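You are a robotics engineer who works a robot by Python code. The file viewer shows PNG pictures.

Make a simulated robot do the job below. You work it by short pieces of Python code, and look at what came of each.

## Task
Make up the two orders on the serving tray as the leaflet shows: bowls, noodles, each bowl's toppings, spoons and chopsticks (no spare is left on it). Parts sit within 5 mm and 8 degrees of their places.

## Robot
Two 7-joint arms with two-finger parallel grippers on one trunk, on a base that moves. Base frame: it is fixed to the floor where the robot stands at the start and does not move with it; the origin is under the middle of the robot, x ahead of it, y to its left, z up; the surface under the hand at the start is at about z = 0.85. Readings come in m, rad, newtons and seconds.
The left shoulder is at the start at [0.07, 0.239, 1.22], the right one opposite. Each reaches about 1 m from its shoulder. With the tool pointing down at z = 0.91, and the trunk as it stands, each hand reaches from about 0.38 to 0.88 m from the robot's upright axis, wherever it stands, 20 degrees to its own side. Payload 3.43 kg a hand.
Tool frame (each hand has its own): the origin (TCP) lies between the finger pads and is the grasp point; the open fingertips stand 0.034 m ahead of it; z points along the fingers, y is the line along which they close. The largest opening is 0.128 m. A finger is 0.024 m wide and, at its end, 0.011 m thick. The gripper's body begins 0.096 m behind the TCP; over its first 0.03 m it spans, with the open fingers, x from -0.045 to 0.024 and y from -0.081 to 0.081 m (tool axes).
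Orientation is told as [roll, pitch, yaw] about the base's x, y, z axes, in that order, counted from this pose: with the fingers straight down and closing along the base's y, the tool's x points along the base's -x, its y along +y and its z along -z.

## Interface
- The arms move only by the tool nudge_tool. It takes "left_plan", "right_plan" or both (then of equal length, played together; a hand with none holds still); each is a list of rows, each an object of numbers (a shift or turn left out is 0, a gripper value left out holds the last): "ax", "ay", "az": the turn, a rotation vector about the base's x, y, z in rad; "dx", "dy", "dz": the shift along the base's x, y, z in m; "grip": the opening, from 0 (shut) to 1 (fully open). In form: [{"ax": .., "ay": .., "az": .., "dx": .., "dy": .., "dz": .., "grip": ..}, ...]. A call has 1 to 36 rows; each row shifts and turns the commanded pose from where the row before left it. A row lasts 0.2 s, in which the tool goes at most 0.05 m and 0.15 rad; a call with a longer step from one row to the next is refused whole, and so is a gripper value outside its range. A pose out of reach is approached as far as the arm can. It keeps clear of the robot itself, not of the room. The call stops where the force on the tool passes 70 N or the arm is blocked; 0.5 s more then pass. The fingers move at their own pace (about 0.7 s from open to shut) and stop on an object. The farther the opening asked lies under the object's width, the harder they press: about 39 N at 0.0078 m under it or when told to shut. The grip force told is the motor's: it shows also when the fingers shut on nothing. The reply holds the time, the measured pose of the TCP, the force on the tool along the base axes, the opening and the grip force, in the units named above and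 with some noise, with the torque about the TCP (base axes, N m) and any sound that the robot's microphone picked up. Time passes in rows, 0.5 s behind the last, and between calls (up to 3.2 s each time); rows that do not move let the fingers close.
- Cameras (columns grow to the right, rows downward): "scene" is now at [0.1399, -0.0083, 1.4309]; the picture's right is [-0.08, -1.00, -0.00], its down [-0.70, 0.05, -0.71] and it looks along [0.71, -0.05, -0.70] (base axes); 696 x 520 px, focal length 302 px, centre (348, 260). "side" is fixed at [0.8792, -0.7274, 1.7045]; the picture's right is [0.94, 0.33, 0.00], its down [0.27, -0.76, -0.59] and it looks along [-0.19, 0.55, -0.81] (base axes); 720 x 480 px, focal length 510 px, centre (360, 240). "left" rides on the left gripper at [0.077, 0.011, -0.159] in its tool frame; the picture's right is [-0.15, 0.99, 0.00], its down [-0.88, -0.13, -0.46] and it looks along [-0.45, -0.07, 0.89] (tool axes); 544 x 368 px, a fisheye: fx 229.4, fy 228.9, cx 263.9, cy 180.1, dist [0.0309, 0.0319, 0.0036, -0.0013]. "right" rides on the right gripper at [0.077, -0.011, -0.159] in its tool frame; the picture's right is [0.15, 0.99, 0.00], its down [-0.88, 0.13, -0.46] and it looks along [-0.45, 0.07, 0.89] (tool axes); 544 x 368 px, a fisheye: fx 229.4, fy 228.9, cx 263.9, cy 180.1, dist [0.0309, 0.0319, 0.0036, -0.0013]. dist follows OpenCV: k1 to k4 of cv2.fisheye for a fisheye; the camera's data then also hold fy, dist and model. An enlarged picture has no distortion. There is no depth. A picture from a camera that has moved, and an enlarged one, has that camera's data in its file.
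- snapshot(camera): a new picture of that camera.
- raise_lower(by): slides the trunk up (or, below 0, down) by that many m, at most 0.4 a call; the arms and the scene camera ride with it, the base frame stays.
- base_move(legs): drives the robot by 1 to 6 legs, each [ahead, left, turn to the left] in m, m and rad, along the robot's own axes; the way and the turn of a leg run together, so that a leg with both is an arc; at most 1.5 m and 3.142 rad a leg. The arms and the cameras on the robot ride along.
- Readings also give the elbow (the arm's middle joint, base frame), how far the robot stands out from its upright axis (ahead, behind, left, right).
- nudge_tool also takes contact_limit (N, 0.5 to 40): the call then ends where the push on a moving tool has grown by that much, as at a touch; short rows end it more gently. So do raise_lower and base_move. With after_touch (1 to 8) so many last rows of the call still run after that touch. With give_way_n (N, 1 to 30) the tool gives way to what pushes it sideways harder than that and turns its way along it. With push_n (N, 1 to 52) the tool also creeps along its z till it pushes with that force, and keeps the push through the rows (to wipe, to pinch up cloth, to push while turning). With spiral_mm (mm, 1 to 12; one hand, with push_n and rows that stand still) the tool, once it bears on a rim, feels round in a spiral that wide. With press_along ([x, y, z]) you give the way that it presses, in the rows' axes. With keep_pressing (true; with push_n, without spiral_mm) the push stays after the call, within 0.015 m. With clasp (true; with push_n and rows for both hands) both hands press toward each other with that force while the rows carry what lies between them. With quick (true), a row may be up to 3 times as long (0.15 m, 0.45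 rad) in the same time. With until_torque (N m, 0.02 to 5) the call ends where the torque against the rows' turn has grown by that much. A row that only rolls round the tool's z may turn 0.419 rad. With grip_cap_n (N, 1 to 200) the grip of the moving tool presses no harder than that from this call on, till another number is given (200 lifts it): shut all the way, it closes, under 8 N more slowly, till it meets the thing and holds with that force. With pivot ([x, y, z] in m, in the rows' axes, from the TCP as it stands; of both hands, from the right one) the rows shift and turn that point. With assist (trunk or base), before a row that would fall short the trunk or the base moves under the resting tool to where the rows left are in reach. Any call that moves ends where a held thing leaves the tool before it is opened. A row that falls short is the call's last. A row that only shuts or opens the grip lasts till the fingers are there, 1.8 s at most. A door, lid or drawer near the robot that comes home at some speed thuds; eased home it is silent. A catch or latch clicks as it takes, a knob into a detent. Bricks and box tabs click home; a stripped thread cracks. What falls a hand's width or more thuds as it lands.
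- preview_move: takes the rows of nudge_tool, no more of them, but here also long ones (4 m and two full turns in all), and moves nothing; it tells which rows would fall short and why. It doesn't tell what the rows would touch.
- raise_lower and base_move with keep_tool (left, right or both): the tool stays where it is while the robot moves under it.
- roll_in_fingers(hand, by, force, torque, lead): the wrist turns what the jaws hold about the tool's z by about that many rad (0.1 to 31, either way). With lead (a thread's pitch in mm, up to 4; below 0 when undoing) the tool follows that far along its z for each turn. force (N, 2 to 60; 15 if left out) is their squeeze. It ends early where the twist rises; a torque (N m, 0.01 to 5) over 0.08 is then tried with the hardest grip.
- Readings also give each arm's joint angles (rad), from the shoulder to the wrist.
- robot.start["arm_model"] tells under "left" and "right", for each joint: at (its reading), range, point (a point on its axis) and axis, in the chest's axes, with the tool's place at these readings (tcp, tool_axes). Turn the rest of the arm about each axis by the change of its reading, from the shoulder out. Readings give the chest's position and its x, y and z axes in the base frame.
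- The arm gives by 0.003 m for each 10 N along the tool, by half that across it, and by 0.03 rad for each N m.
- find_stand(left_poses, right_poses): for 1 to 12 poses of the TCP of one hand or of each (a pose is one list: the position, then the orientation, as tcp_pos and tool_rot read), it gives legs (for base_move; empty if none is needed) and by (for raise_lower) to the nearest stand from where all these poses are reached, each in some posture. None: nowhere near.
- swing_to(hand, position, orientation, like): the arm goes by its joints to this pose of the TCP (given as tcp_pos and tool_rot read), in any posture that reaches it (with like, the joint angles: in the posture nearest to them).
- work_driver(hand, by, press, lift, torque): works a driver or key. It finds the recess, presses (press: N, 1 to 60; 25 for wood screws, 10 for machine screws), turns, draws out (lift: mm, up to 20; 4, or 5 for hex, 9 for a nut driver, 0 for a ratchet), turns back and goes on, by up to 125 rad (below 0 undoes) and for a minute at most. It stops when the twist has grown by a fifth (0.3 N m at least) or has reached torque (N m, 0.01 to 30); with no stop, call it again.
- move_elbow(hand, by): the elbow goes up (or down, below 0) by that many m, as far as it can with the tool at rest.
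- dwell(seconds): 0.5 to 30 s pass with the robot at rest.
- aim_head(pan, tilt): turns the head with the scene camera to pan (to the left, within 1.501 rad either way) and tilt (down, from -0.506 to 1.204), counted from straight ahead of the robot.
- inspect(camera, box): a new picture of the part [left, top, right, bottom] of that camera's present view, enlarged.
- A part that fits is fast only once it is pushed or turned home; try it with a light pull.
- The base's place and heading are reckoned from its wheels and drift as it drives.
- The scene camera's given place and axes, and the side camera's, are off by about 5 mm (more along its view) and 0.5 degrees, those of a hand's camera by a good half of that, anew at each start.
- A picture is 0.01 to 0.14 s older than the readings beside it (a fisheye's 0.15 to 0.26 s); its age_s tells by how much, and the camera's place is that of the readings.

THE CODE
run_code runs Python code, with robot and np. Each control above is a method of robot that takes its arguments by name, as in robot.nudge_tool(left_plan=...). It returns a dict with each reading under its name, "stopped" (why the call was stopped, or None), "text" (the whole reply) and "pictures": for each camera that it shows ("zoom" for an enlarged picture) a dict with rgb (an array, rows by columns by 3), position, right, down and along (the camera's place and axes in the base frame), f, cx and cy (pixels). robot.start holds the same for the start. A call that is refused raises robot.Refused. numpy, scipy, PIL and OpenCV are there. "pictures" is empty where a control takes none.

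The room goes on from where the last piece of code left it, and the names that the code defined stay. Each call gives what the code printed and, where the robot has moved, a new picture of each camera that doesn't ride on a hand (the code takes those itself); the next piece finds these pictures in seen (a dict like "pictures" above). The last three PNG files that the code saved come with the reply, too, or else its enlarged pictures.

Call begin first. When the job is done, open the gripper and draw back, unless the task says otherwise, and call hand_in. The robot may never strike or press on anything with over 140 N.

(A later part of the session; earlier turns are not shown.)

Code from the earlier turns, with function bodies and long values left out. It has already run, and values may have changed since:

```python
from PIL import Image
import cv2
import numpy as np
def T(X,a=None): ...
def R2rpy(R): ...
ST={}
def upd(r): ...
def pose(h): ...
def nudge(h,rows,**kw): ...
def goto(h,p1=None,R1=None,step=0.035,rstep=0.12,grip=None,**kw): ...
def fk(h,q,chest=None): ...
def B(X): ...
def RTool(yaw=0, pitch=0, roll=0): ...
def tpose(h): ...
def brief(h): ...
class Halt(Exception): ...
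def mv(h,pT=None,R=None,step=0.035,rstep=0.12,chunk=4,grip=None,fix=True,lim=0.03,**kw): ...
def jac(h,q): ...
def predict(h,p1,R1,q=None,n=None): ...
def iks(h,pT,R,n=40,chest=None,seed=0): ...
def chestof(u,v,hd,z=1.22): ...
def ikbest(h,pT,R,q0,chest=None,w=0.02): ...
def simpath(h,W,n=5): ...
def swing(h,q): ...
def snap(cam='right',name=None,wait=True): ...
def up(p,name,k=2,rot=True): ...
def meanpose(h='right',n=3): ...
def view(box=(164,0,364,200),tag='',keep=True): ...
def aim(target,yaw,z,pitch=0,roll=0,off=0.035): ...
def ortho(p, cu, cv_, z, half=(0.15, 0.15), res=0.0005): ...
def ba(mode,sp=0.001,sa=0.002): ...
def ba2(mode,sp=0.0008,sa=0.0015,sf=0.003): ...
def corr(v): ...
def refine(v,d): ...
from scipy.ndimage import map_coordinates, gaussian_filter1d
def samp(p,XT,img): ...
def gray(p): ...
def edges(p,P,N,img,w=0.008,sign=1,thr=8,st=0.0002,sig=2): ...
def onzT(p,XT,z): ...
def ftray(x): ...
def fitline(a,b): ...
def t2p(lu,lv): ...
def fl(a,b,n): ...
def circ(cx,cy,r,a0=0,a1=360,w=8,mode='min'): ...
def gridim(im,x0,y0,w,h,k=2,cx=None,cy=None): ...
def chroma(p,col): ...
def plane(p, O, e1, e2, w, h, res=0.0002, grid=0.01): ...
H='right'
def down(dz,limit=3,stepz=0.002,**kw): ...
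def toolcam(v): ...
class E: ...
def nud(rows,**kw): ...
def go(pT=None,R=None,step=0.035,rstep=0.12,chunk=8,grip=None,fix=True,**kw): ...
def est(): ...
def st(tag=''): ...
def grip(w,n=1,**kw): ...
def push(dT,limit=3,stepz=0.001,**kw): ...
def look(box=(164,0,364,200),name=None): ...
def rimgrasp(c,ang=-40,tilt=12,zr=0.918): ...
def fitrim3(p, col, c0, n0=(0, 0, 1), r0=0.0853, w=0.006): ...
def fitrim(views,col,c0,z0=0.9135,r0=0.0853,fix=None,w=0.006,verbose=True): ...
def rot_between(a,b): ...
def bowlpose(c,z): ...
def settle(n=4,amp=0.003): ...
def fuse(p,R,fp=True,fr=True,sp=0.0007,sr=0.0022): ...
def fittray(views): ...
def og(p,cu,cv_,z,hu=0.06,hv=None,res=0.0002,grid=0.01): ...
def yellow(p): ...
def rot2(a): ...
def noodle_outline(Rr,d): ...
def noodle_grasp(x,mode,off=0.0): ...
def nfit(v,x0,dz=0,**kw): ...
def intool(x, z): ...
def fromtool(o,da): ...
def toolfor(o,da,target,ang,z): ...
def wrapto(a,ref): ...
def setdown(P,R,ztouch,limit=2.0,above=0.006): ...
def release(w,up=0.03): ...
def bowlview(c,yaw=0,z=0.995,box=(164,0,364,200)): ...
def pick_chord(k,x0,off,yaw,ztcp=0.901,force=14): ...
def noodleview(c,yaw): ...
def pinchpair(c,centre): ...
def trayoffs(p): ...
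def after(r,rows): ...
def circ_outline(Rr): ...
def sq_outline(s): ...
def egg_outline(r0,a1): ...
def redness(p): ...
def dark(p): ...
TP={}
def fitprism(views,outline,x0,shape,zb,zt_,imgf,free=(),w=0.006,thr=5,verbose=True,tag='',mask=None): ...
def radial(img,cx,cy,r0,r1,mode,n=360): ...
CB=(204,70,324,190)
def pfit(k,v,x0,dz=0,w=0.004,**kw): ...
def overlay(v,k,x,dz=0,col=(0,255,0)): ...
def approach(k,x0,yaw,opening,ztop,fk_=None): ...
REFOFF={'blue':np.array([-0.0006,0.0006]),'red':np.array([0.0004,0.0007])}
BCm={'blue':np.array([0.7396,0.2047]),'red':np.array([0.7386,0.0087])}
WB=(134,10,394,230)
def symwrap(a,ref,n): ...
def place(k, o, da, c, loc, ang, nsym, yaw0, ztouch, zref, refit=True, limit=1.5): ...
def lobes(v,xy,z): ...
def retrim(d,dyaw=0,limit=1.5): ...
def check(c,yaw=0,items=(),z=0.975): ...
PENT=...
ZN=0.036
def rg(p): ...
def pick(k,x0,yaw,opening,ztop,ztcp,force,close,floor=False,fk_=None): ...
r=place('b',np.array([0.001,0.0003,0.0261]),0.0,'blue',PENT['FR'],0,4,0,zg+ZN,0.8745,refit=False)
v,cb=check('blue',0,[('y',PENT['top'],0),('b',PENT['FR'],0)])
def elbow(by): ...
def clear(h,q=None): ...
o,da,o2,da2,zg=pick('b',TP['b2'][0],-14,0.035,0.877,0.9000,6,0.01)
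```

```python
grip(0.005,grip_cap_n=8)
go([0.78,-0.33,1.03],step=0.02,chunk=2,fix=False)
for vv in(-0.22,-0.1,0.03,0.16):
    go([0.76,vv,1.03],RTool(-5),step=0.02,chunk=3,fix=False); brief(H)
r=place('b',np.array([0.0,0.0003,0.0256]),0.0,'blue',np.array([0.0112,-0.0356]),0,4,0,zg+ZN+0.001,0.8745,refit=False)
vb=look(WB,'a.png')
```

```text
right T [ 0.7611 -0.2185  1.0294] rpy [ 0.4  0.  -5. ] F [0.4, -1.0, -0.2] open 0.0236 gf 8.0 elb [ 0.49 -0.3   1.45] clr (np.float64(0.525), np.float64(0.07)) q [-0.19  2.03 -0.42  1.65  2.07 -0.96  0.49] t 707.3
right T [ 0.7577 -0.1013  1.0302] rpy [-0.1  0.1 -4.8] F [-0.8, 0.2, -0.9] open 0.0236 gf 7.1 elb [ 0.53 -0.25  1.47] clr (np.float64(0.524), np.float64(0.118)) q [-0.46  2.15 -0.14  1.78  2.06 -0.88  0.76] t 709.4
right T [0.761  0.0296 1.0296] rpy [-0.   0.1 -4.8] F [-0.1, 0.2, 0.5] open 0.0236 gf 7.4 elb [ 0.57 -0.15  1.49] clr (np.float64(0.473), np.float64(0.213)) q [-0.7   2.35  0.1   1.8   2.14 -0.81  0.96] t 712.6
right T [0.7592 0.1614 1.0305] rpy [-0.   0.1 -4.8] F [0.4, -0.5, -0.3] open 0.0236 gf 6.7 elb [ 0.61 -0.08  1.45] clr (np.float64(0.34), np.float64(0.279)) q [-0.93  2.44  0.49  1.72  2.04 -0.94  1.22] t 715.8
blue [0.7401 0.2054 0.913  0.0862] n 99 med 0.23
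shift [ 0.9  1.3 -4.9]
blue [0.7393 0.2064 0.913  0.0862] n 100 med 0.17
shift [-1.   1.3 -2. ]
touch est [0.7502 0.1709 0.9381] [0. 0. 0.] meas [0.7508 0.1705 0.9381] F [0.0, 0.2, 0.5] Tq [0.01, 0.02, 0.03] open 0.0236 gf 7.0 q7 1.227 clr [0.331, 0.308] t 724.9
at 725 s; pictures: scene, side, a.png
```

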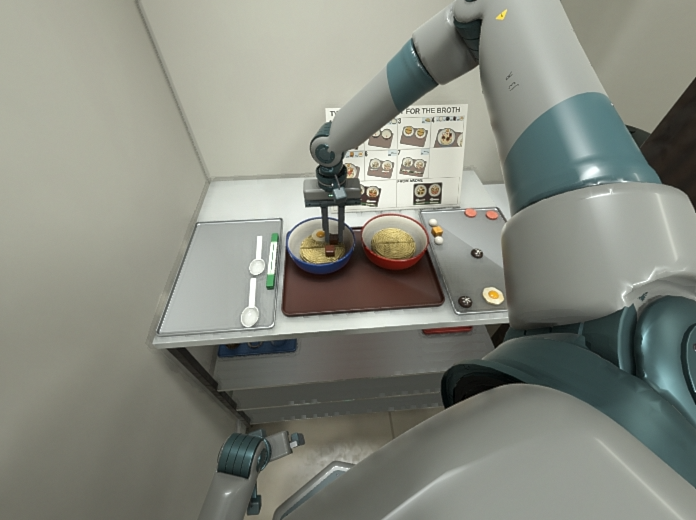

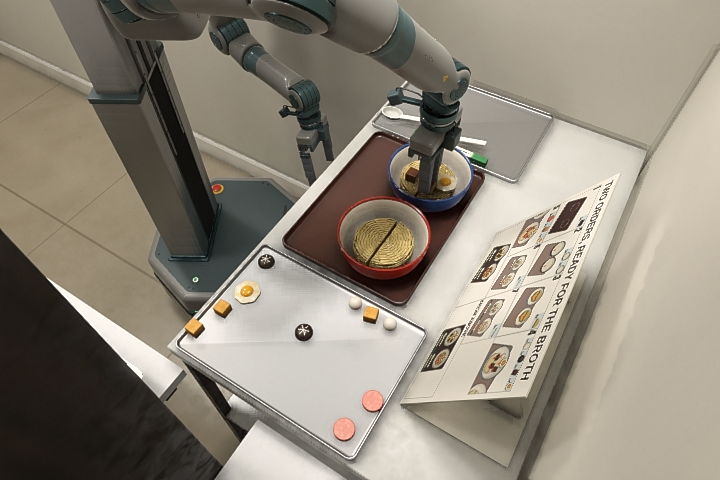

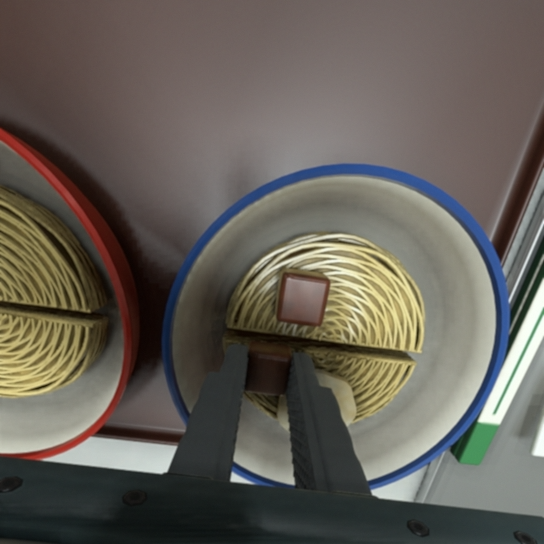

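```python
ZN=0.0372
release(0.030)
v,cb=check('blue',0,[('y',PENT['top'],0),('b',PENT['FR'],0),('b',PENT['R'],0)]); brief(H)
im1=og(v,*cb,0.905,0.075)
def star(v,x,z,show=False):
    im=plane(v,[x[0],x[1],z],[0,-1,0],[1,0,0],0.04,0.04,0.0001,None); g=im.astype(np.float32).mean(2); best=(-1,)
    rs=np.arange(25,85,4.)
    for cy in range(160,241,4):
        for cx in range(160,241,4):
            if g[cy,cx]<np.percentile(g[150:250,150:250],75): continue
            a=np.radians(np.arange(0,360,2.)); pr=map_coordinates(g,[cy-np.outer(np.cos(a),rs),cx-np.outer(np.sin(a),rs)],order=1).mean(1).reshape(6,30).mean(0)
            if pr.max()>best[0]: best=(pr.max(),pr.argmax()*2,cx,cy)
    return best[1],np.array([x[0]+(199.5-best[3])*1e-4,x[1]+(199.5-best[2])*1e-4]),im
x=TP['m1'][0]
go([*est()[0][:2],1.0],fix=False); go([x[0]+0.005,x[1]+0.06,0.99],RTool(80),step=0.028,chunk=4); go([x[0]+0.005,x[1]+0.06,0.95],step=0.02); v=look((204,10,324,130)); x=pfit('m',v,x); a,c,im=star(v,x,0.870); print(a,c)
Image.fromarray(np.hstack([im1,cv2.resize(im,(750,750))])).save('a.png')
```

```text
open est [0.7504 0.1709 0.9382] [ 0.   0.  -0.1] meas [0.7513 0.1705 0.9378] F [0.2, 0.1, -0.2] Tq [0.0, -0.01, 0.02] open 0.0309 gf 0.1 q7 1.22 clr [0.331, 0.308] t 726.8
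blue y off bowl mm [0.3 0.9] deg 0.0
blue b off bowl mm [-0.6  0.1] deg -3.5
blue b off bowl mm [0.  0.8] deg 0.6
right T [0.7771 0.2062 0.9752] rpy [ 0.1  0.1 -0.2] F [0.2, 0.0, 0.1] open 0.1098 gf 0.1 elb [ 0.63 -0.03  1.41] clr (np.float64(0.295), np.float64(0.331)) q [-1.11  2.53  0.56  1.58  2.05 -0.89  1.14] t 731.5
m uv [ 0.7091 -0.2269] deg -0.0 shape [0.0162 0.8555 0.86  ] n 37 med 0.23
20 [ 0.7087 -0.2274]
Traceback (most recent call last):
  File "code82", line 17, in <module>
    Image.fromarray(np.hstack([im1,cv2.resize(im,(750,750))])).save('a.png')
                    ~~~~~~~~~^^^^^^^^^^^^^^^^^^^^^^^^^^^^^^^^
ValueError: all the input array dimensions except for the concatenation axis must match exactly, but along dimension 0, the array at index 0 has size 749 and the array at index 1 has size 750
at 739 s; pictures: scene, side, 898_zoom.png, 908_zoom.png
```

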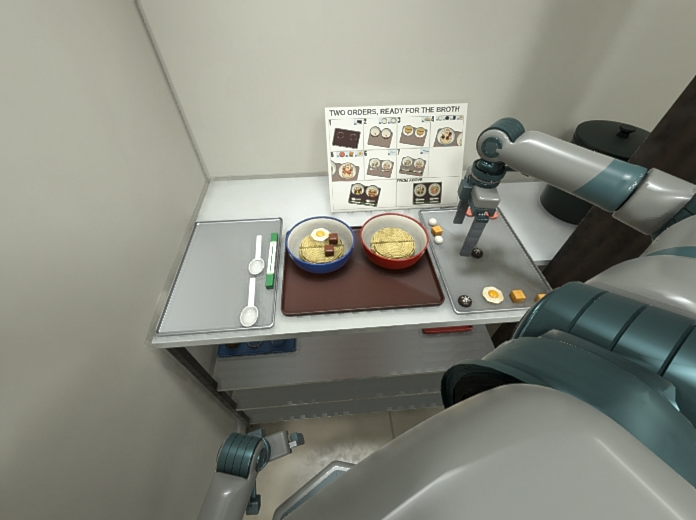

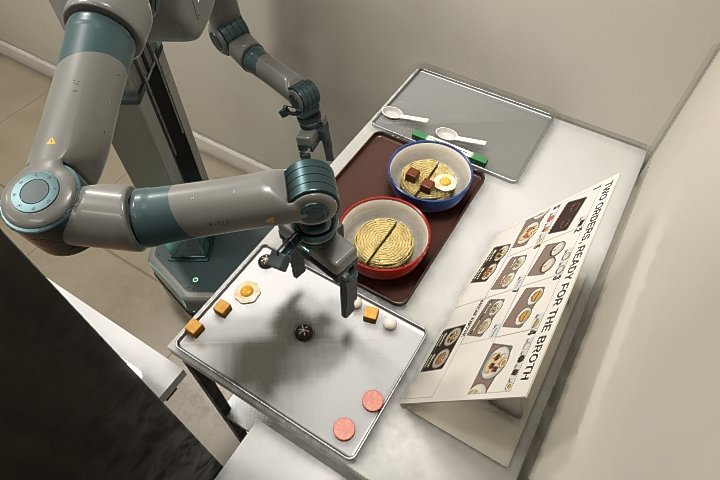

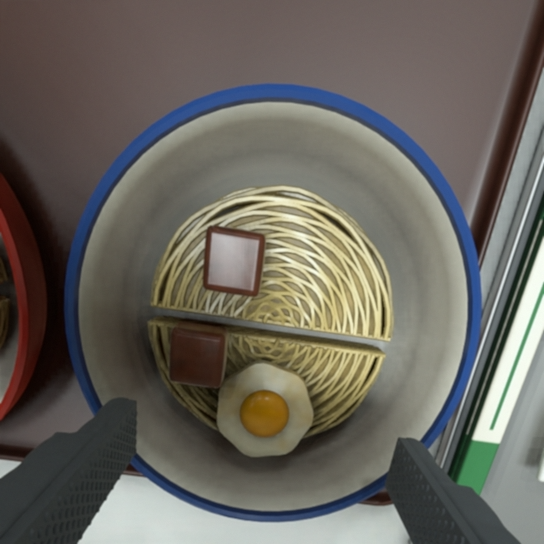

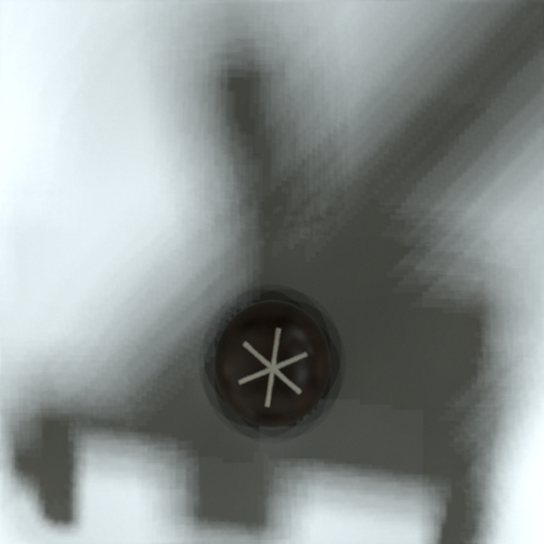

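```python
def hs(ims,h=None):
    h=h or min(i.shape[0] for i in ims); return Image.fromarray(np.hstack([cv2.resize(i,(int(i.shape[1]*h/i.shape[0]),h)) for i in ims]))
x[2]=np.radians(20)
o,da,o2,da2,zg=pick('m',x,80,0.044,0.871,0.0009,6,0.01,floor=True)
v=look(CB); xp,zp=fromtool(o,da); a,c,im=star(v,xp,zp+0.010); print(a,intool([*c,0],zp)[0])
```

```text
m uv [ 0.7083 -0.2256] deg 20.0 shape [0.0162 0.8555 0.86  ] n 39 med 0.17
m uv [ 0.7087 -0.2245] deg 20.0 shape [0.0162 0.8555 0.86  ] n 37 med 0.21
floor est [ 0.7092 -0.2252  0.8888] [ 0.1  0.  80.1] meas [ 0.7098 -0.226   0.8888] F [-0.5, 0.4, 1.0] Tq [-0.01, -0.04, 0.03] open 0.0435 gf 0.1 q7 -0.862 clr [0.526, 0.056] t 753.7
m uv [ 0.708  -0.2261] deg 20.0 shape [0.0162 0.8555 0.86  ] n 35 med 0.19
gripped est [ 0.7093 -0.225   0.8897] [ 0.1  0.  80.1] meas [ 0.7094 -0.2253  0.8898] F [-0.5, 0.0, 1.2] Tq [0.0, 0.03, -0.01] open 0.0329 gf 6.3 q7 -0.859 clr [0.526, 0.056] t 755.9
m uv [ 0.7084 -0.2262] deg 20.0 shape [0.0162 0.8555 0.86  ] n 36 med 0.21
[0.0013 0.0006 0.0297] -60.1
lifted est [ 0.7089 -0.225   0.9902] [ 0.1  0.  80.1] meas [ 0.7084 -0.225   0.9904] F [0.3, 0.0, 0.6] Tq [0.0, -0.01, 0.04] open 0.0329 gf 6.0 q7 -0.833 clr [0.526, 0.052] t 759.0
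m uv [ 0.7085 -0.2265] deg 20.0 shape [0.0162 0.9556 0.9601] n 47 med 0.42
[0.0015 0.0003 0.0297] -60.1
18 [0.0025 0.0004 0.0297]
at 760 s; pictures: scene, side, a.png
```

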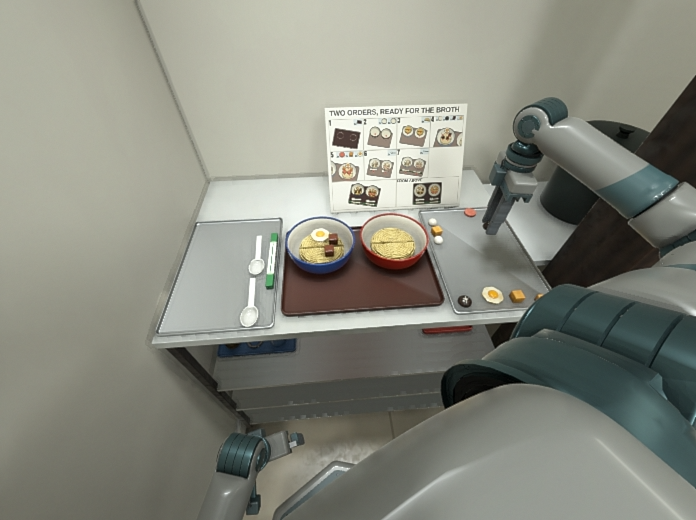

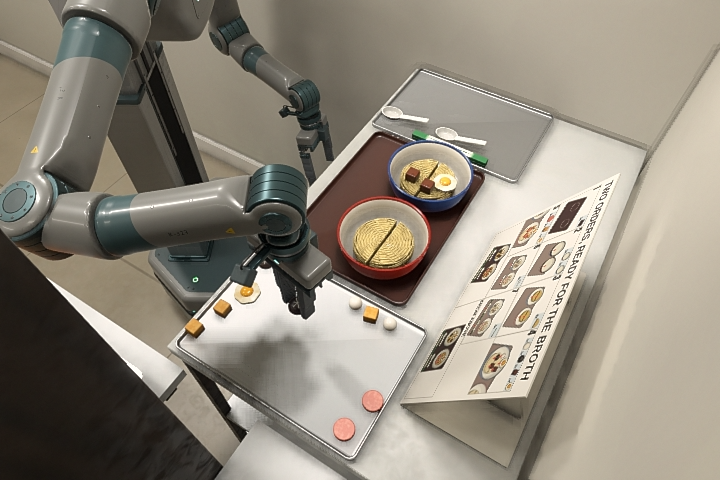

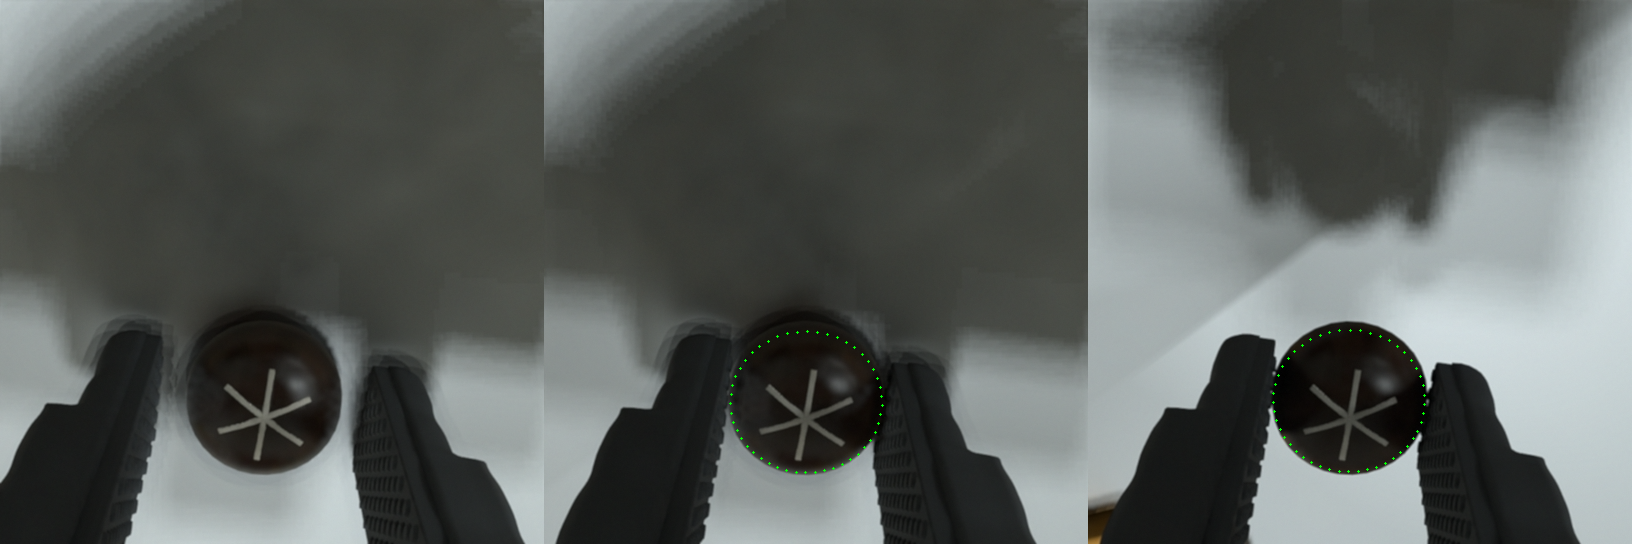

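```python
r=place('m',np.array([0.0018,0.0004,0.0297]),np.radians(-61),'blue',PENT['FL'],np.pi/2,6,90,0.926,0.860,refit=False); brief(H)
assert r['stopped'] and abs(est()[0][2]-0.926)<0.003
vb=look(WB); release(0.039)
v,cb=check('blue',60,[('y',PENT['top'],0),('b',PENT['FR'],0),('b',PENT['R'],0),('m',PENT['FL'],0)]); brief(H)
a,c,im=star(v,cb+PENT['FL'],0.870+ZN); print(a,(c-cb-PENT['FL'])*1e3)
im1=og(v,*cb,0.905,0.075)
go([*est()[0][:2],1.0],fix=False); go([0.80,-0.09,0.99],RTool(70),step=0.028,chunk=4); go([0.815,-0.085,0.975],step=0.02); v=look((184,0,344,160))
for n in('w1','w2'): TP[n]=(pfit('w',v,TP[n][0]),TP[n][1])
pfit('o',v,TP['o3'][0])
hs([im1,og(v,0.80,-0.135,0.864,0.075)]).save('a.png')
```

```text
blue [0.7391 0.2045 0.913  0.0862] n 102 med 0.21
shift [-0.9 -0.3 -3.4]
blue [0.7394 0.2053 0.913  0.0862] n 102 med 0.19
shift [ 0.4  1.4 -1.9]
touch est [0.7091 0.2278 0.9262] [-0.  0. 91.] meas [0.7086 0.2248 0.9262] F [-1.1, 0.8, 0.1] Tq [0.0, 0.02, 0.01] open 0.0329 gf 5.2 q7 -0.145 clr [0.315, 0.344] t 775.8
right T [0.7086 0.2248 0.9262] rpy [-0.4 -0.7 91.2] F [-1.1, 0.8, 0.1] open 0.0329 gf 5.2 elb [ 0.64 -0.02  1.39] clr (np.float64(0.315), np.float64(0.344)) q [-1.16  2.55  0.57  1.78  1.83 -0.77 -0.14] t 775.8
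open est [0.7088 0.2275 0.9265] [-0.1 -0.2 91. ] meas [0.7086 0.2245 0.9265] F [0.3, -0.4, 0.6] Tq [-0.02, 0.03, -0.02] open 0.0392 gf 0.0 q7 -0.147 clr [0.316, 0.344] t 777.0
blue y off bowl mm [0.5 1.1] deg 0.0
blue b off bowl mm [-0.5  0.2] deg 0.1
blue b off bowl mm [0.7 0.9] deg 0.1
blue m off bowl mm [-1.  -3.2] deg 0.0
right T [0.7576 0.2376 0.9746] rpy [-0.2 -0.5 59.7] F [0.1, -0.1, 0.0] open 0.1101 gf 0.1 elb [ 0.64 -0.01  1.41] clr (np.float64(0.293), np.float64(0.349)) q [-1.12  2.57  0.61  1.61  2.01 -0.9   0.19] t 782.2
30 [-1.25 -3.25]
w uv [ 0.7599 -0.1293] deg 0.0 shape [0.0119 0.861  0.871 ] n 47 med 0.35
w uv [ 0.8363 -0.132 ] deg 0.0 shape [0.0119 0.861  0.871 ] n 34 med 0.38
o uv [ 0.7959 -0.1353] deg 14.0 shape [0.0235 0.857  0.8745] n 43 med 0.52
at 790 s; pictures: scene, side, a.png
```

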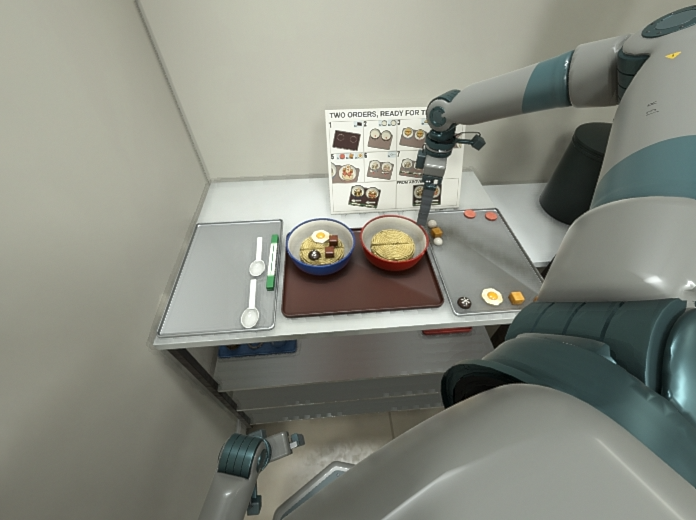

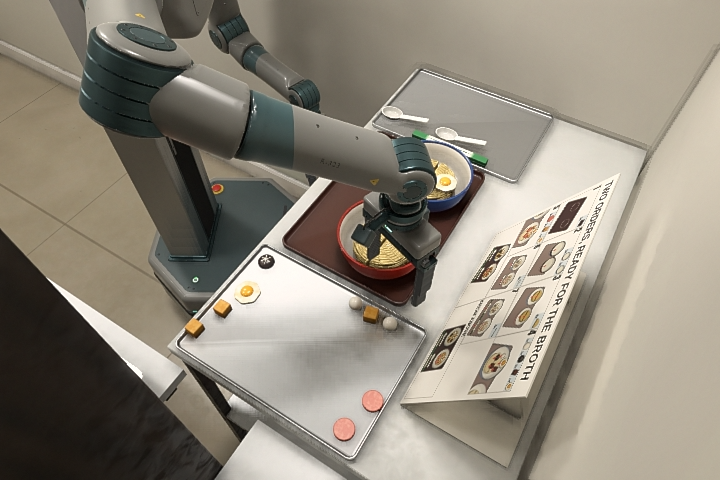

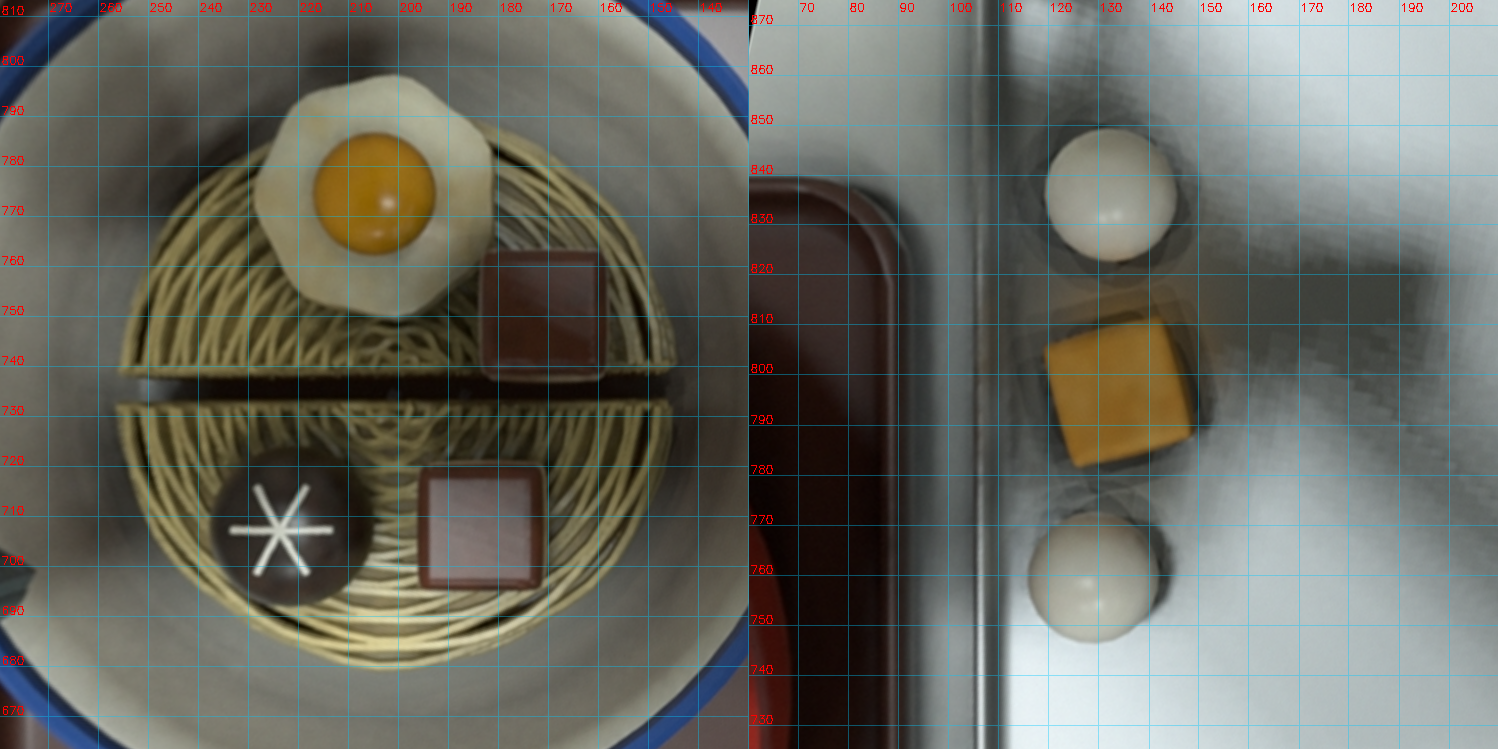

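```python
go([0.75,-0.02,1.06],RTool(30),step=0.025,chunk=3,fix=False); go([0.68,0.08,1.14],RTool(30),step=0.025,chunk=3,fix=False); brief(H)
q,e=ikbest(H,[0.68,0.10,1.14],RTool(30),np.array([1.7,1.1,-1.6,1.9,1.7,-1.6,0.9])); print(q,e)
for t in np.linspace(0,1,9):
    qq=np.array(ST['right_joint angles'])*(1-t)+q*t; p,R,pts=fk(H,qq); print(T(p).round(2),T(pts[3]).round(2),T(pts[4]).round(2),clear(H,qq))
```

```text
right T [0.678  0.0803 1.1405] rpy [ 0.1 -0.1 30. ] F [0.4, 0.1, -0.1] open 0.1101 gf 0.1 elb [ 0.54 -0.21  1.49] clr (np.float64(0.43), np.float64(0.15)) q [-0.55  2.2   0.46  2.03  1.98 -1.19  0.71] t 793.7
[ 1.9109  1.1361 -1.7444  1.9978  1.7576 -1.6365  0.8715] 2.8353440009166914e-05
[0.67 0.08 1.14] [ 0.54 -0.21  1.49] [ 0.6  -0.12  1.46] (np.float64(0.43), np.float64(0.15))
[ 0.69 -0.01  1.16] [ 0.49 -0.28  1.48] [ 0.57 -0.21  1.46] (np.float64(0.516), np.float64(0.087))
[ 0.68 -0.07  1.15] [ 0.45 -0.34  1.43] [ 0.54 -0.27  1.42] (np.float64(0.525), np.float64(0.059))
[ 0.67 -0.08  1.12] [ 0.44 -0.37  1.37] [ 0.53 -0.3   1.37] (np.float64(0.525), np.float64(0.048))
[ 0.66 -0.06  1.09] [ 0.45 -0.37  1.32] [ 0.54 -0.3   1.32] (np.float64(0.525), np.float64(0.037))
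[ 0.66 -0.02  1.08] [ 0.48 -0.35  1.28] [ 0.57 -0.27  1.28] (np.float64(0.525), np.float64(0.031))
[0.66 0.04 1.08] [ 0.53 -0.31  1.27] [ 0.6  -0.23  1.28] (np.float64(0.485), np.float64(0.052))
[0.67 0.08 1.1 ] [ 0.57 -0.27  1.29] [ 0.63 -0.17  1.31] (np.float64(0.445), np.float64(0.095))
[0.68 0.1  1.14] [ 0.59 -0.22  1.35] [ 0.64 -0.12  1.36] (np.float64(0.408), np.float64(0.137))
at 794 s; pictures: scene, side
```

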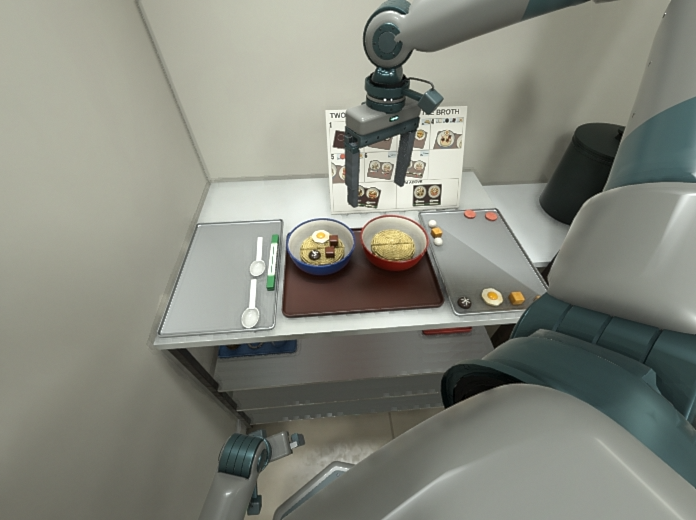

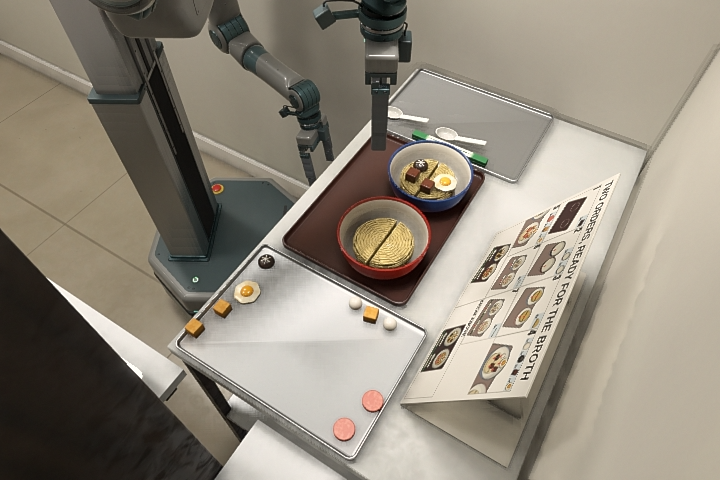

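```python
def toNormal(P=[0.68,0.10,1.14],yaw=30):
    q,e=ikbest(H,P,RTool(yaw),np.array([1.7,1.1,-1.6,1.9,1.7,-1.6,0.9]))
    r=upd(robot.swing_to(hand=H,position=[float(a) for a in B(P)],orientation=[float(a) for a in R2rpy(RTool(yaw))],like=[float(a) for a in q])); print(r['stopped'])
    E.p,E.R=pose(H); E.vp=0.0007**2; E.vr=0.0022**2; E.lastp,E.lastR=pose(H); brief(H)
toNormal()
xm=np.r_[BCm['blue']+PENT['FL']+[-0.001,-0.0032],0]
go([*xm[:2],1.0],RTool(90),grip=0.041); go([*xm[:2],0.965],step=0.012); settle(4)
v=look(CB); a,c,im=star(v,xm,0.870+ZN); x=pfit('m',v,xm,ZN); print(a,c); go([*(c+x[:2])/2,0.95],step=0.005)
v=look(CB); a,c,im=star(v,xm,0.870+ZN); x=pfit('m',v,xm,ZN); print(a,c); go([*(c+x[:2])/2,0.945],step=0.005)
r=push([0,0,-0.021],limit=1.6,stepz=0.0007); st(r['stopped'])
v=look(CB,'a.png')
```

```text
None
right T [0.6791 0.0998 1.1393] rpy [ 0.2 -0.1 29.9] F [-0.5, -0.4, 0.1] open 0.1101 gf 0.1 elb [ 0.59 -0.22  1.34] clr (np.float64(0.409), np.float64(0.135)) q [ 1.88  1.15 -1.68  2.02  1.75 -1.66  0.89] t 800.8
m uv [0.7074 0.2233] deg 0.0 shape [0.0162 0.8927 0.8972] n 36 med 0.12
30 [0.7079 0.223 ]
m uv [0.7075 0.2231] deg 0.0 shape [0.0162 0.8927 0.8972] n 34 med 0.14
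30 [0.7076 0.2226]
stopped in row 30 (right hand): the force on the tool changed by as much as was asked; the commanded pose now lies on the row's line, as far along as the tool got est [0.7072 0.2225 0.925 ] [-0.1  0.1 90.1] meas [0.7066 0.2221 0.925 ] F [-1.2, 0.7, 0.3] Tq [0.0, 0.0, -0.01] open 0.0413 gf 0.3 q7 -0.079 clr [0.313, 0.264] t 818.1
at 819 s; pictures: scene, side, a.png
```

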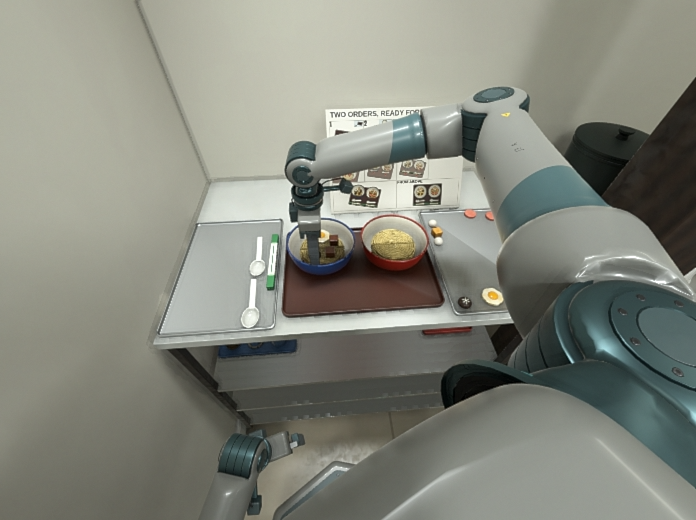

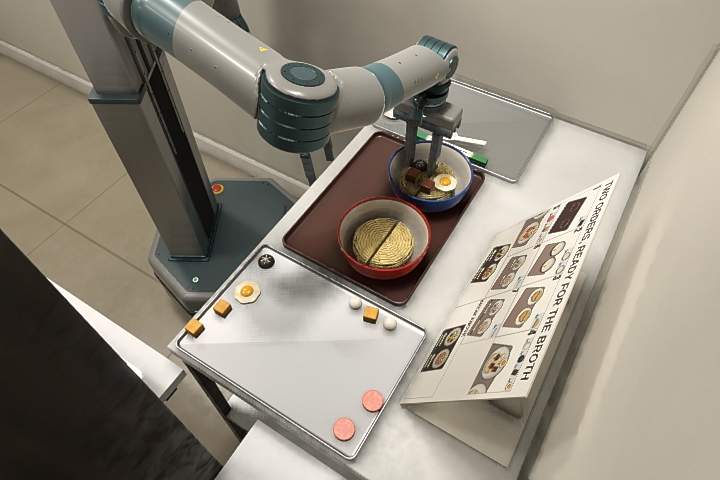

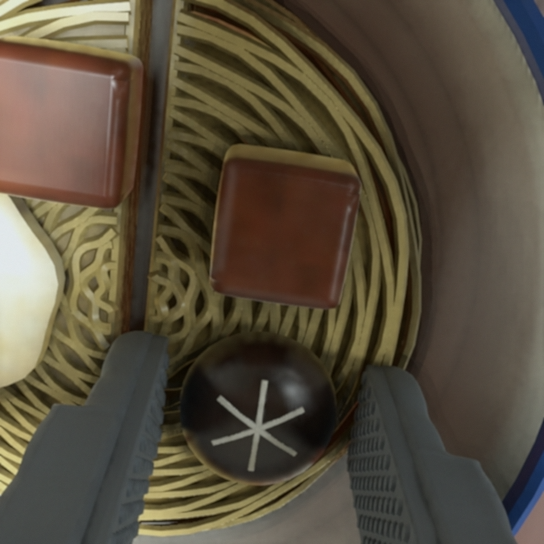

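```python
nud([dict(dz=0.0010)]); grip(0.01,n=2,grip_cap_n=6); st()
v=look(WB); cb=fitrim([v],'blue',BCm['blue'],fix=[0.913,0.0862])[:2]
vc=look(CB); a,c,im=star(vc,xm,0.870+ZN); x=pfit('m',vc,[*est()[0][:2],0],ZN); d=cb+REFOFF['blue']+PENT['FL']-(c+x[:2])/2; print('move',d*1e3)
assert np.linalg.norm(d)<0.006
retrim(d); release(0.039)
v,cb=check('blue',90,[('y',PENT['top'],0),('b',PENT['FR'],0),('b',PENT['R'],0),('m',PENT['FL'],0)])
a,c,im=star(v,cb+PENT['FL'],0.870+ZN); print(a,(c-cb-PENT['FL'])*1e3)
im1=og(v,*cb,0.905,0.075)
xw=np.array([0.8355,-0.1328,0])
x,va=approach('w',xw,104,0.030,0.880); st()
vv=look(CB); x=pfit('w',vv,x); xo=pfit('o',vv,TP['o3'][0]); print('ball in tool',intool(x,0.8665)[0],'cube in tool',intool(xo,0.866)[0])
hs([im1,overlay(vv,'w',x)]).save('a.png')
```

```text
est [0.7074 0.2231 0.9258] [-0.1  0.  90.1] meas [0.7084 0.2223 0.9266] F [0.0, -0.1, 0.6] Tq [0.01, -0.04, 0.0] open 0.0328 gf 7.1 q7 -0.08 clr [0.313, 0.264] t 820.6
blue [0.7387 0.2044 0.913  0.0862] n 102 med 0.4
m uv [0.7074 0.2235] deg 0.0 shape [0.0162 0.8927 0.8972] n 41 med 0.36
move [0.8604 3.3115]
touch est [0.7082 0.2259 0.9267] [ 0.   0.  90.1] meas [0.7075 0.2247 0.9267] F [-0.3, 0.4, 0.9] Tq [0.02, -0.02, -0.01] open 0.0328 gf 7.2 q7 -0.082 clr [0.31, 0.266] t 825.6
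open est [0.7082 0.2259 0.9267] [ 0.   0.  90.1] meas [0.7079 0.2244 0.9264] F [-0.3, -0.3, -0.2] Tq [0.0, 0.0, -0.03] open 0.0388 gf 0.0 q7 -0.084 clr [0.311, 0.266] t 826.3
blue y off bowl mm [0.4 0.8] deg 0.0
blue b off bowl mm [-1.3  0.1] deg 0.5
blue b off bowl mm [0.5 0.9] deg -2.3
blue m off bowl mm [-1.1  0.2] deg 0.0
30 [-0.85 -0.05]
w uv [ 0.8345 -0.1326] deg 0.0 shape [0.0119 0.861  0.871 ] n 43 med 0.22
w uv [ 0.8353 -0.133 ] deg 0.0 shape [0.0119 0.861  0.871 ] n 45 med 0.21
 est [ 0.8353 -0.133   0.919 ] [ -0.   0. 104.] meas [ 0.8368 -0.1333  0.9216] F [-0.2, -0.2, 0.0] Tq [-0.01, -0.02, 0.0] open 0.0294 gf 0.0 q7 -1.211 clr [0.525, 0.074] t 841.3
w uv [ 0.8352 -0.1328] deg 0.0 shape [0.0119 0.861  0.871 ] n 45 med 0.2
o uv [ 0.7962 -0.1355] deg 13.3 shape [0.0235 0.857  0.8745] n 24 med 0.12
ball in tool [-0.0002  0.0001  0.0526] cube in tool [-0.007   0.0387  0.0531]
at 842 s; pictures: scene, side, a.png
```

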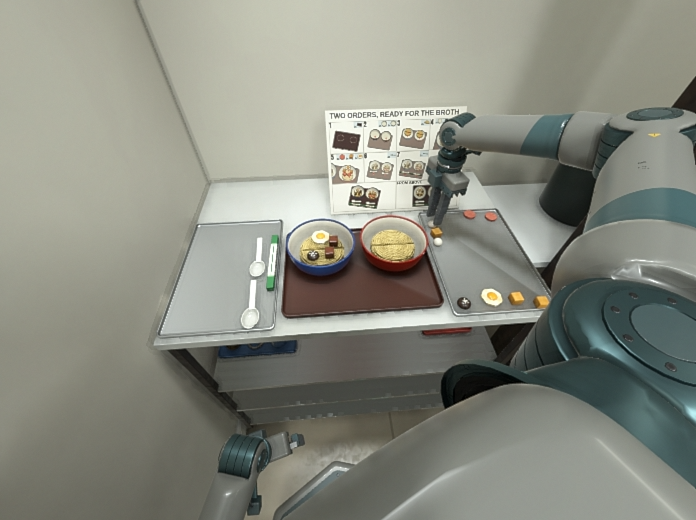

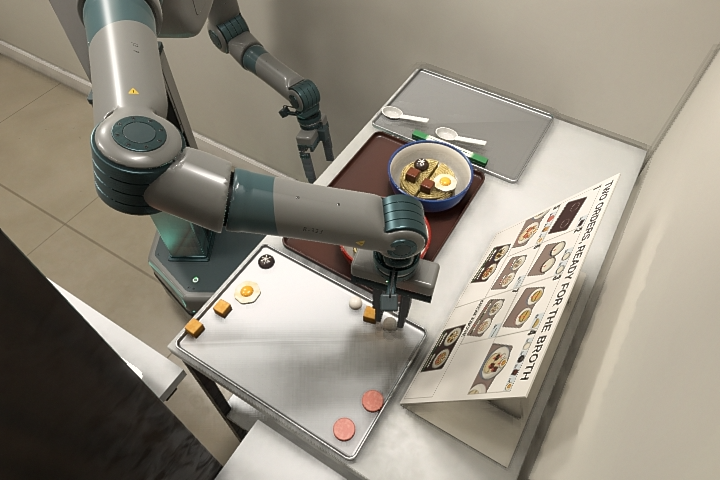

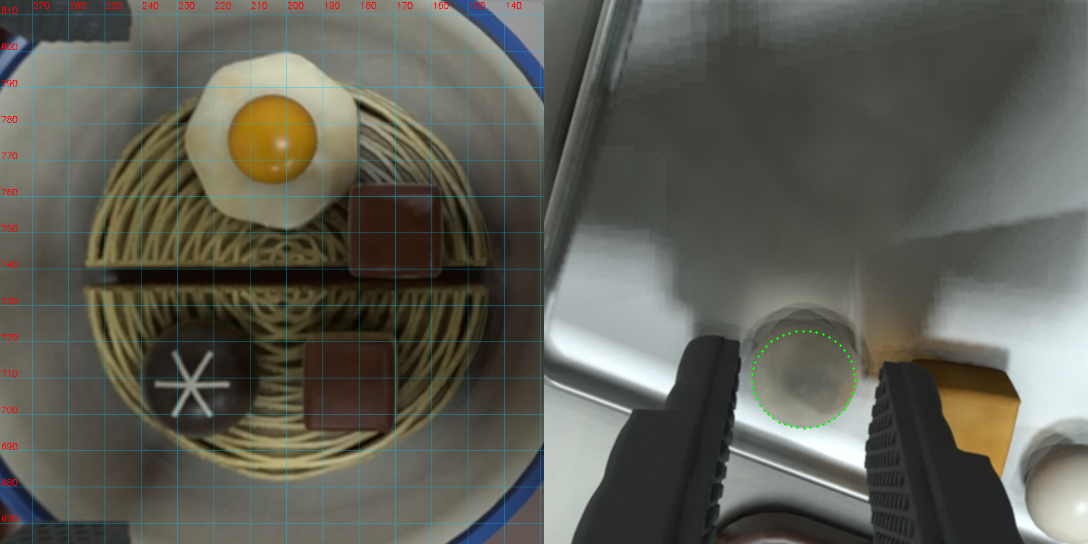

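```python
r=push([0,0,-0.012],limit=1.6,stepz=0.001); assert not r['stopped']
va=look(CB); x=pfit('w',va,x); print(intool(x,0.8665)[0])
r=push([0,0,0.8945-est()[0][2]],limit=1.6,stepz=0.001); st(r['stopped']); assert not r['stopped']
v0=look(CB); x=pfit('w',v0,x); print(intool(x,0.8665)[0])
grip(0.01,n=2,grip_cap_n=6); st(); zg=est()[0][2]
v1=look(CB); x=pfit('w',v1,x); o,da=intool(x,0.871); print(o)
P0=est()[0]; go(P0+[0,0,0.024],step=0.004,fix=False); go([P0[0],P0[1],0.99],step=0.02,fix=False); st('lifted')
v2=look(CB); xp,zp=fromtool(o,da); x2=pfit('w',v2,xp,zp-0.871,w=0.003); print(intool(x2,zp)[0])
hs([v0['rgb'],overlay(v1,'w',x),overlay(v2,'w',x2,zp-0.871)]).save('a.png')
```

```text
w uv [ 0.8349 -0.1331] deg 0.0 shape [0.0119 0.861  0.871 ] n 46 med 0.21
[-0.0001  0.0004  0.0408]
None est [ 0.8353 -0.1331  0.8947] [ -0.   0. 104.] meas [ 0.8358 -0.1334  0.8955] F [-0.2, -0.3, -0.4] Tq [0.0, 0.01, 0.02] open 0.0294 gf 0.0 q7 -1.218 clr [0.525, 0.078] t 847.9
w uv [ 0.8353 -0.1333] deg 0.0 shape [0.0119 0.861  0.871 ] n 42 med 0.21
[0.0002 0.0002 0.0282]
 est [ 0.8354 -0.133   0.8947] [ -0.    0.1 104. ] meas [ 0.8358 -0.133   0.8957] F [1.1, 0.6, 1.8] Tq [0.01, -0.02, 0.03] open 0.0249 gf 5.6 q7 -1.218 clr [0.525, 0.079] t 849.4
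w uv [ 0.8353 -0.1331] deg 0.0 shape [0.0119 0.861  0.871 ] n 46 med 0.37
[0.0001 0.0001 0.0237]
lifted est [ 0.8359 -0.1332  0.99  ] [ -0.    0.1 104. ] meas [ 0.8365 -0.1334  0.9899] F [0.8, 0.7, -0.3] Tq [-0.01, -0.02, 0.03] open 0.0249 gf 5.9 q7 -1.203 clr [0.525, 0.064] t 852.9
w uv [ 0.8357 -0.1325] deg -0.0 shape [0.0119 0.9563 0.9663] n 32 med 0.18
[-0.0004  0.0005  0.0237]
at 853 s; pictures: scene, side, a.png
```

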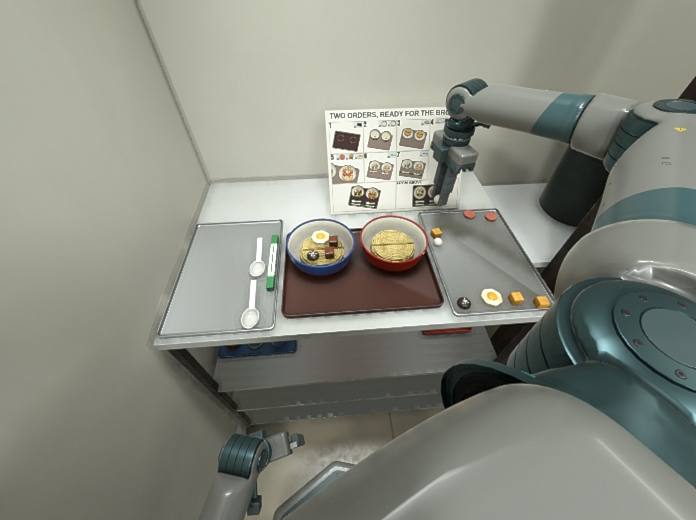

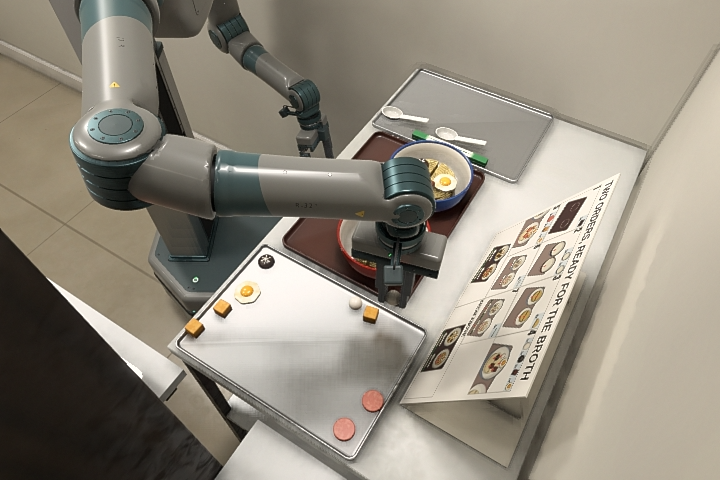

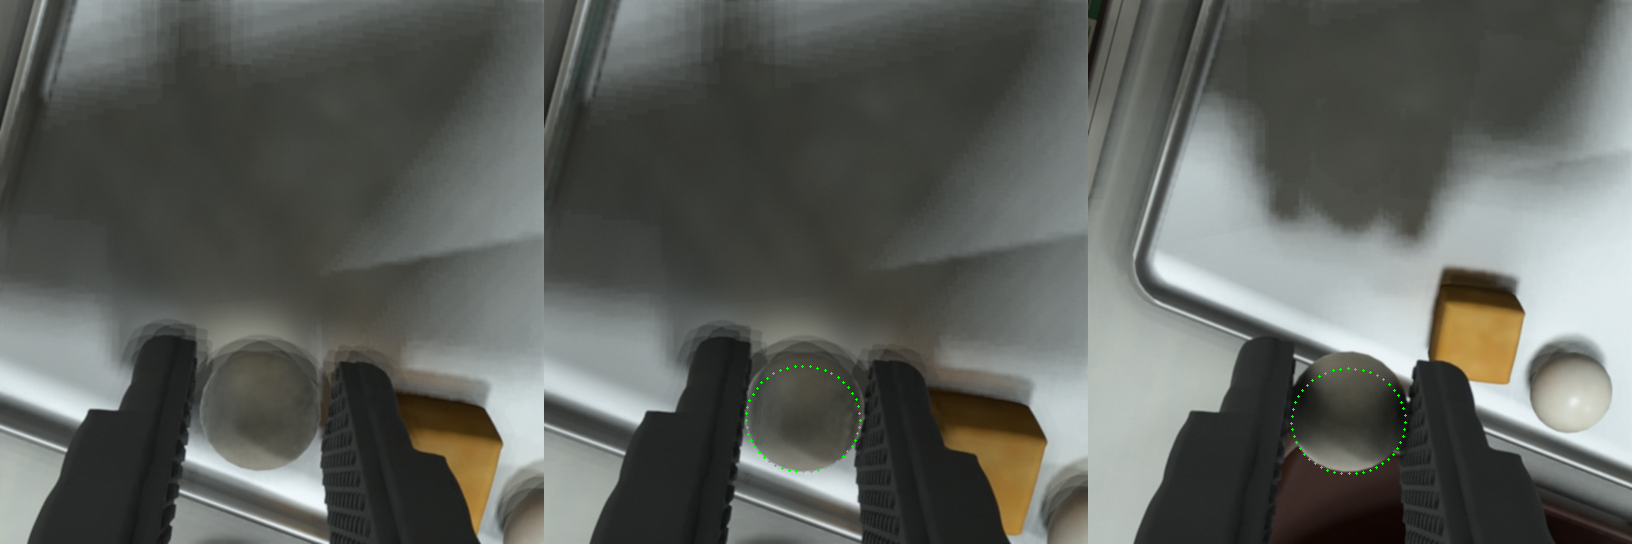

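```python
r=place('w',np.array([0.0,0.0003,0.0237]),0.0,'blue',PENT['L'],0,0,152.5,zg+ZN,0.871,refit=False,limit=1.3)
assert r['stopped'] and abs(est()[0][2]-zg-ZN)<0.003
upd(robot.dwell(seconds=1.0)); va=look(CB)
grip(0.0295,n=2); st(); vb=look(CB); upd(robot.dwell(seconds=2.0)); vc=look(CB)
hs([va['rgb'],vb['rgb'],vc['rgb']]).save('a.png')
```

```text
blue [0.7398 0.204  0.913  0.0862] n 99 med 0.23
shift [ 0.3 -1.2 -4.2]
blue [0.7395 0.2042 0.913  0.0862] n 93 med 0.19
shift [-0.4 -0.5 -2.1]
touch est [0.751  0.2392 0.9316] [ -0.   -0.  152.4] meas [0.7519 0.2377 0.9316] F [0.0, 0.4, 1.2] Tq [0.01, -0.01, 0.04] open 0.0249 gf 5.5 q7 -1.29 clr [0.27, 0.285] t 866.1
 est [0.7509 0.2394 0.9316] [ -0.1  -0.  152.4] meas [0.7517 0.2375 0.9318] F [0.7, -0.1, -0.4] Tq [0.0, 0.02, 0.02] open 0.0295 gf 0.0 q7 -1.29 clr [0.27, 0.285] t 868.2
at 871 s; pictures: scene, side, a.png
```

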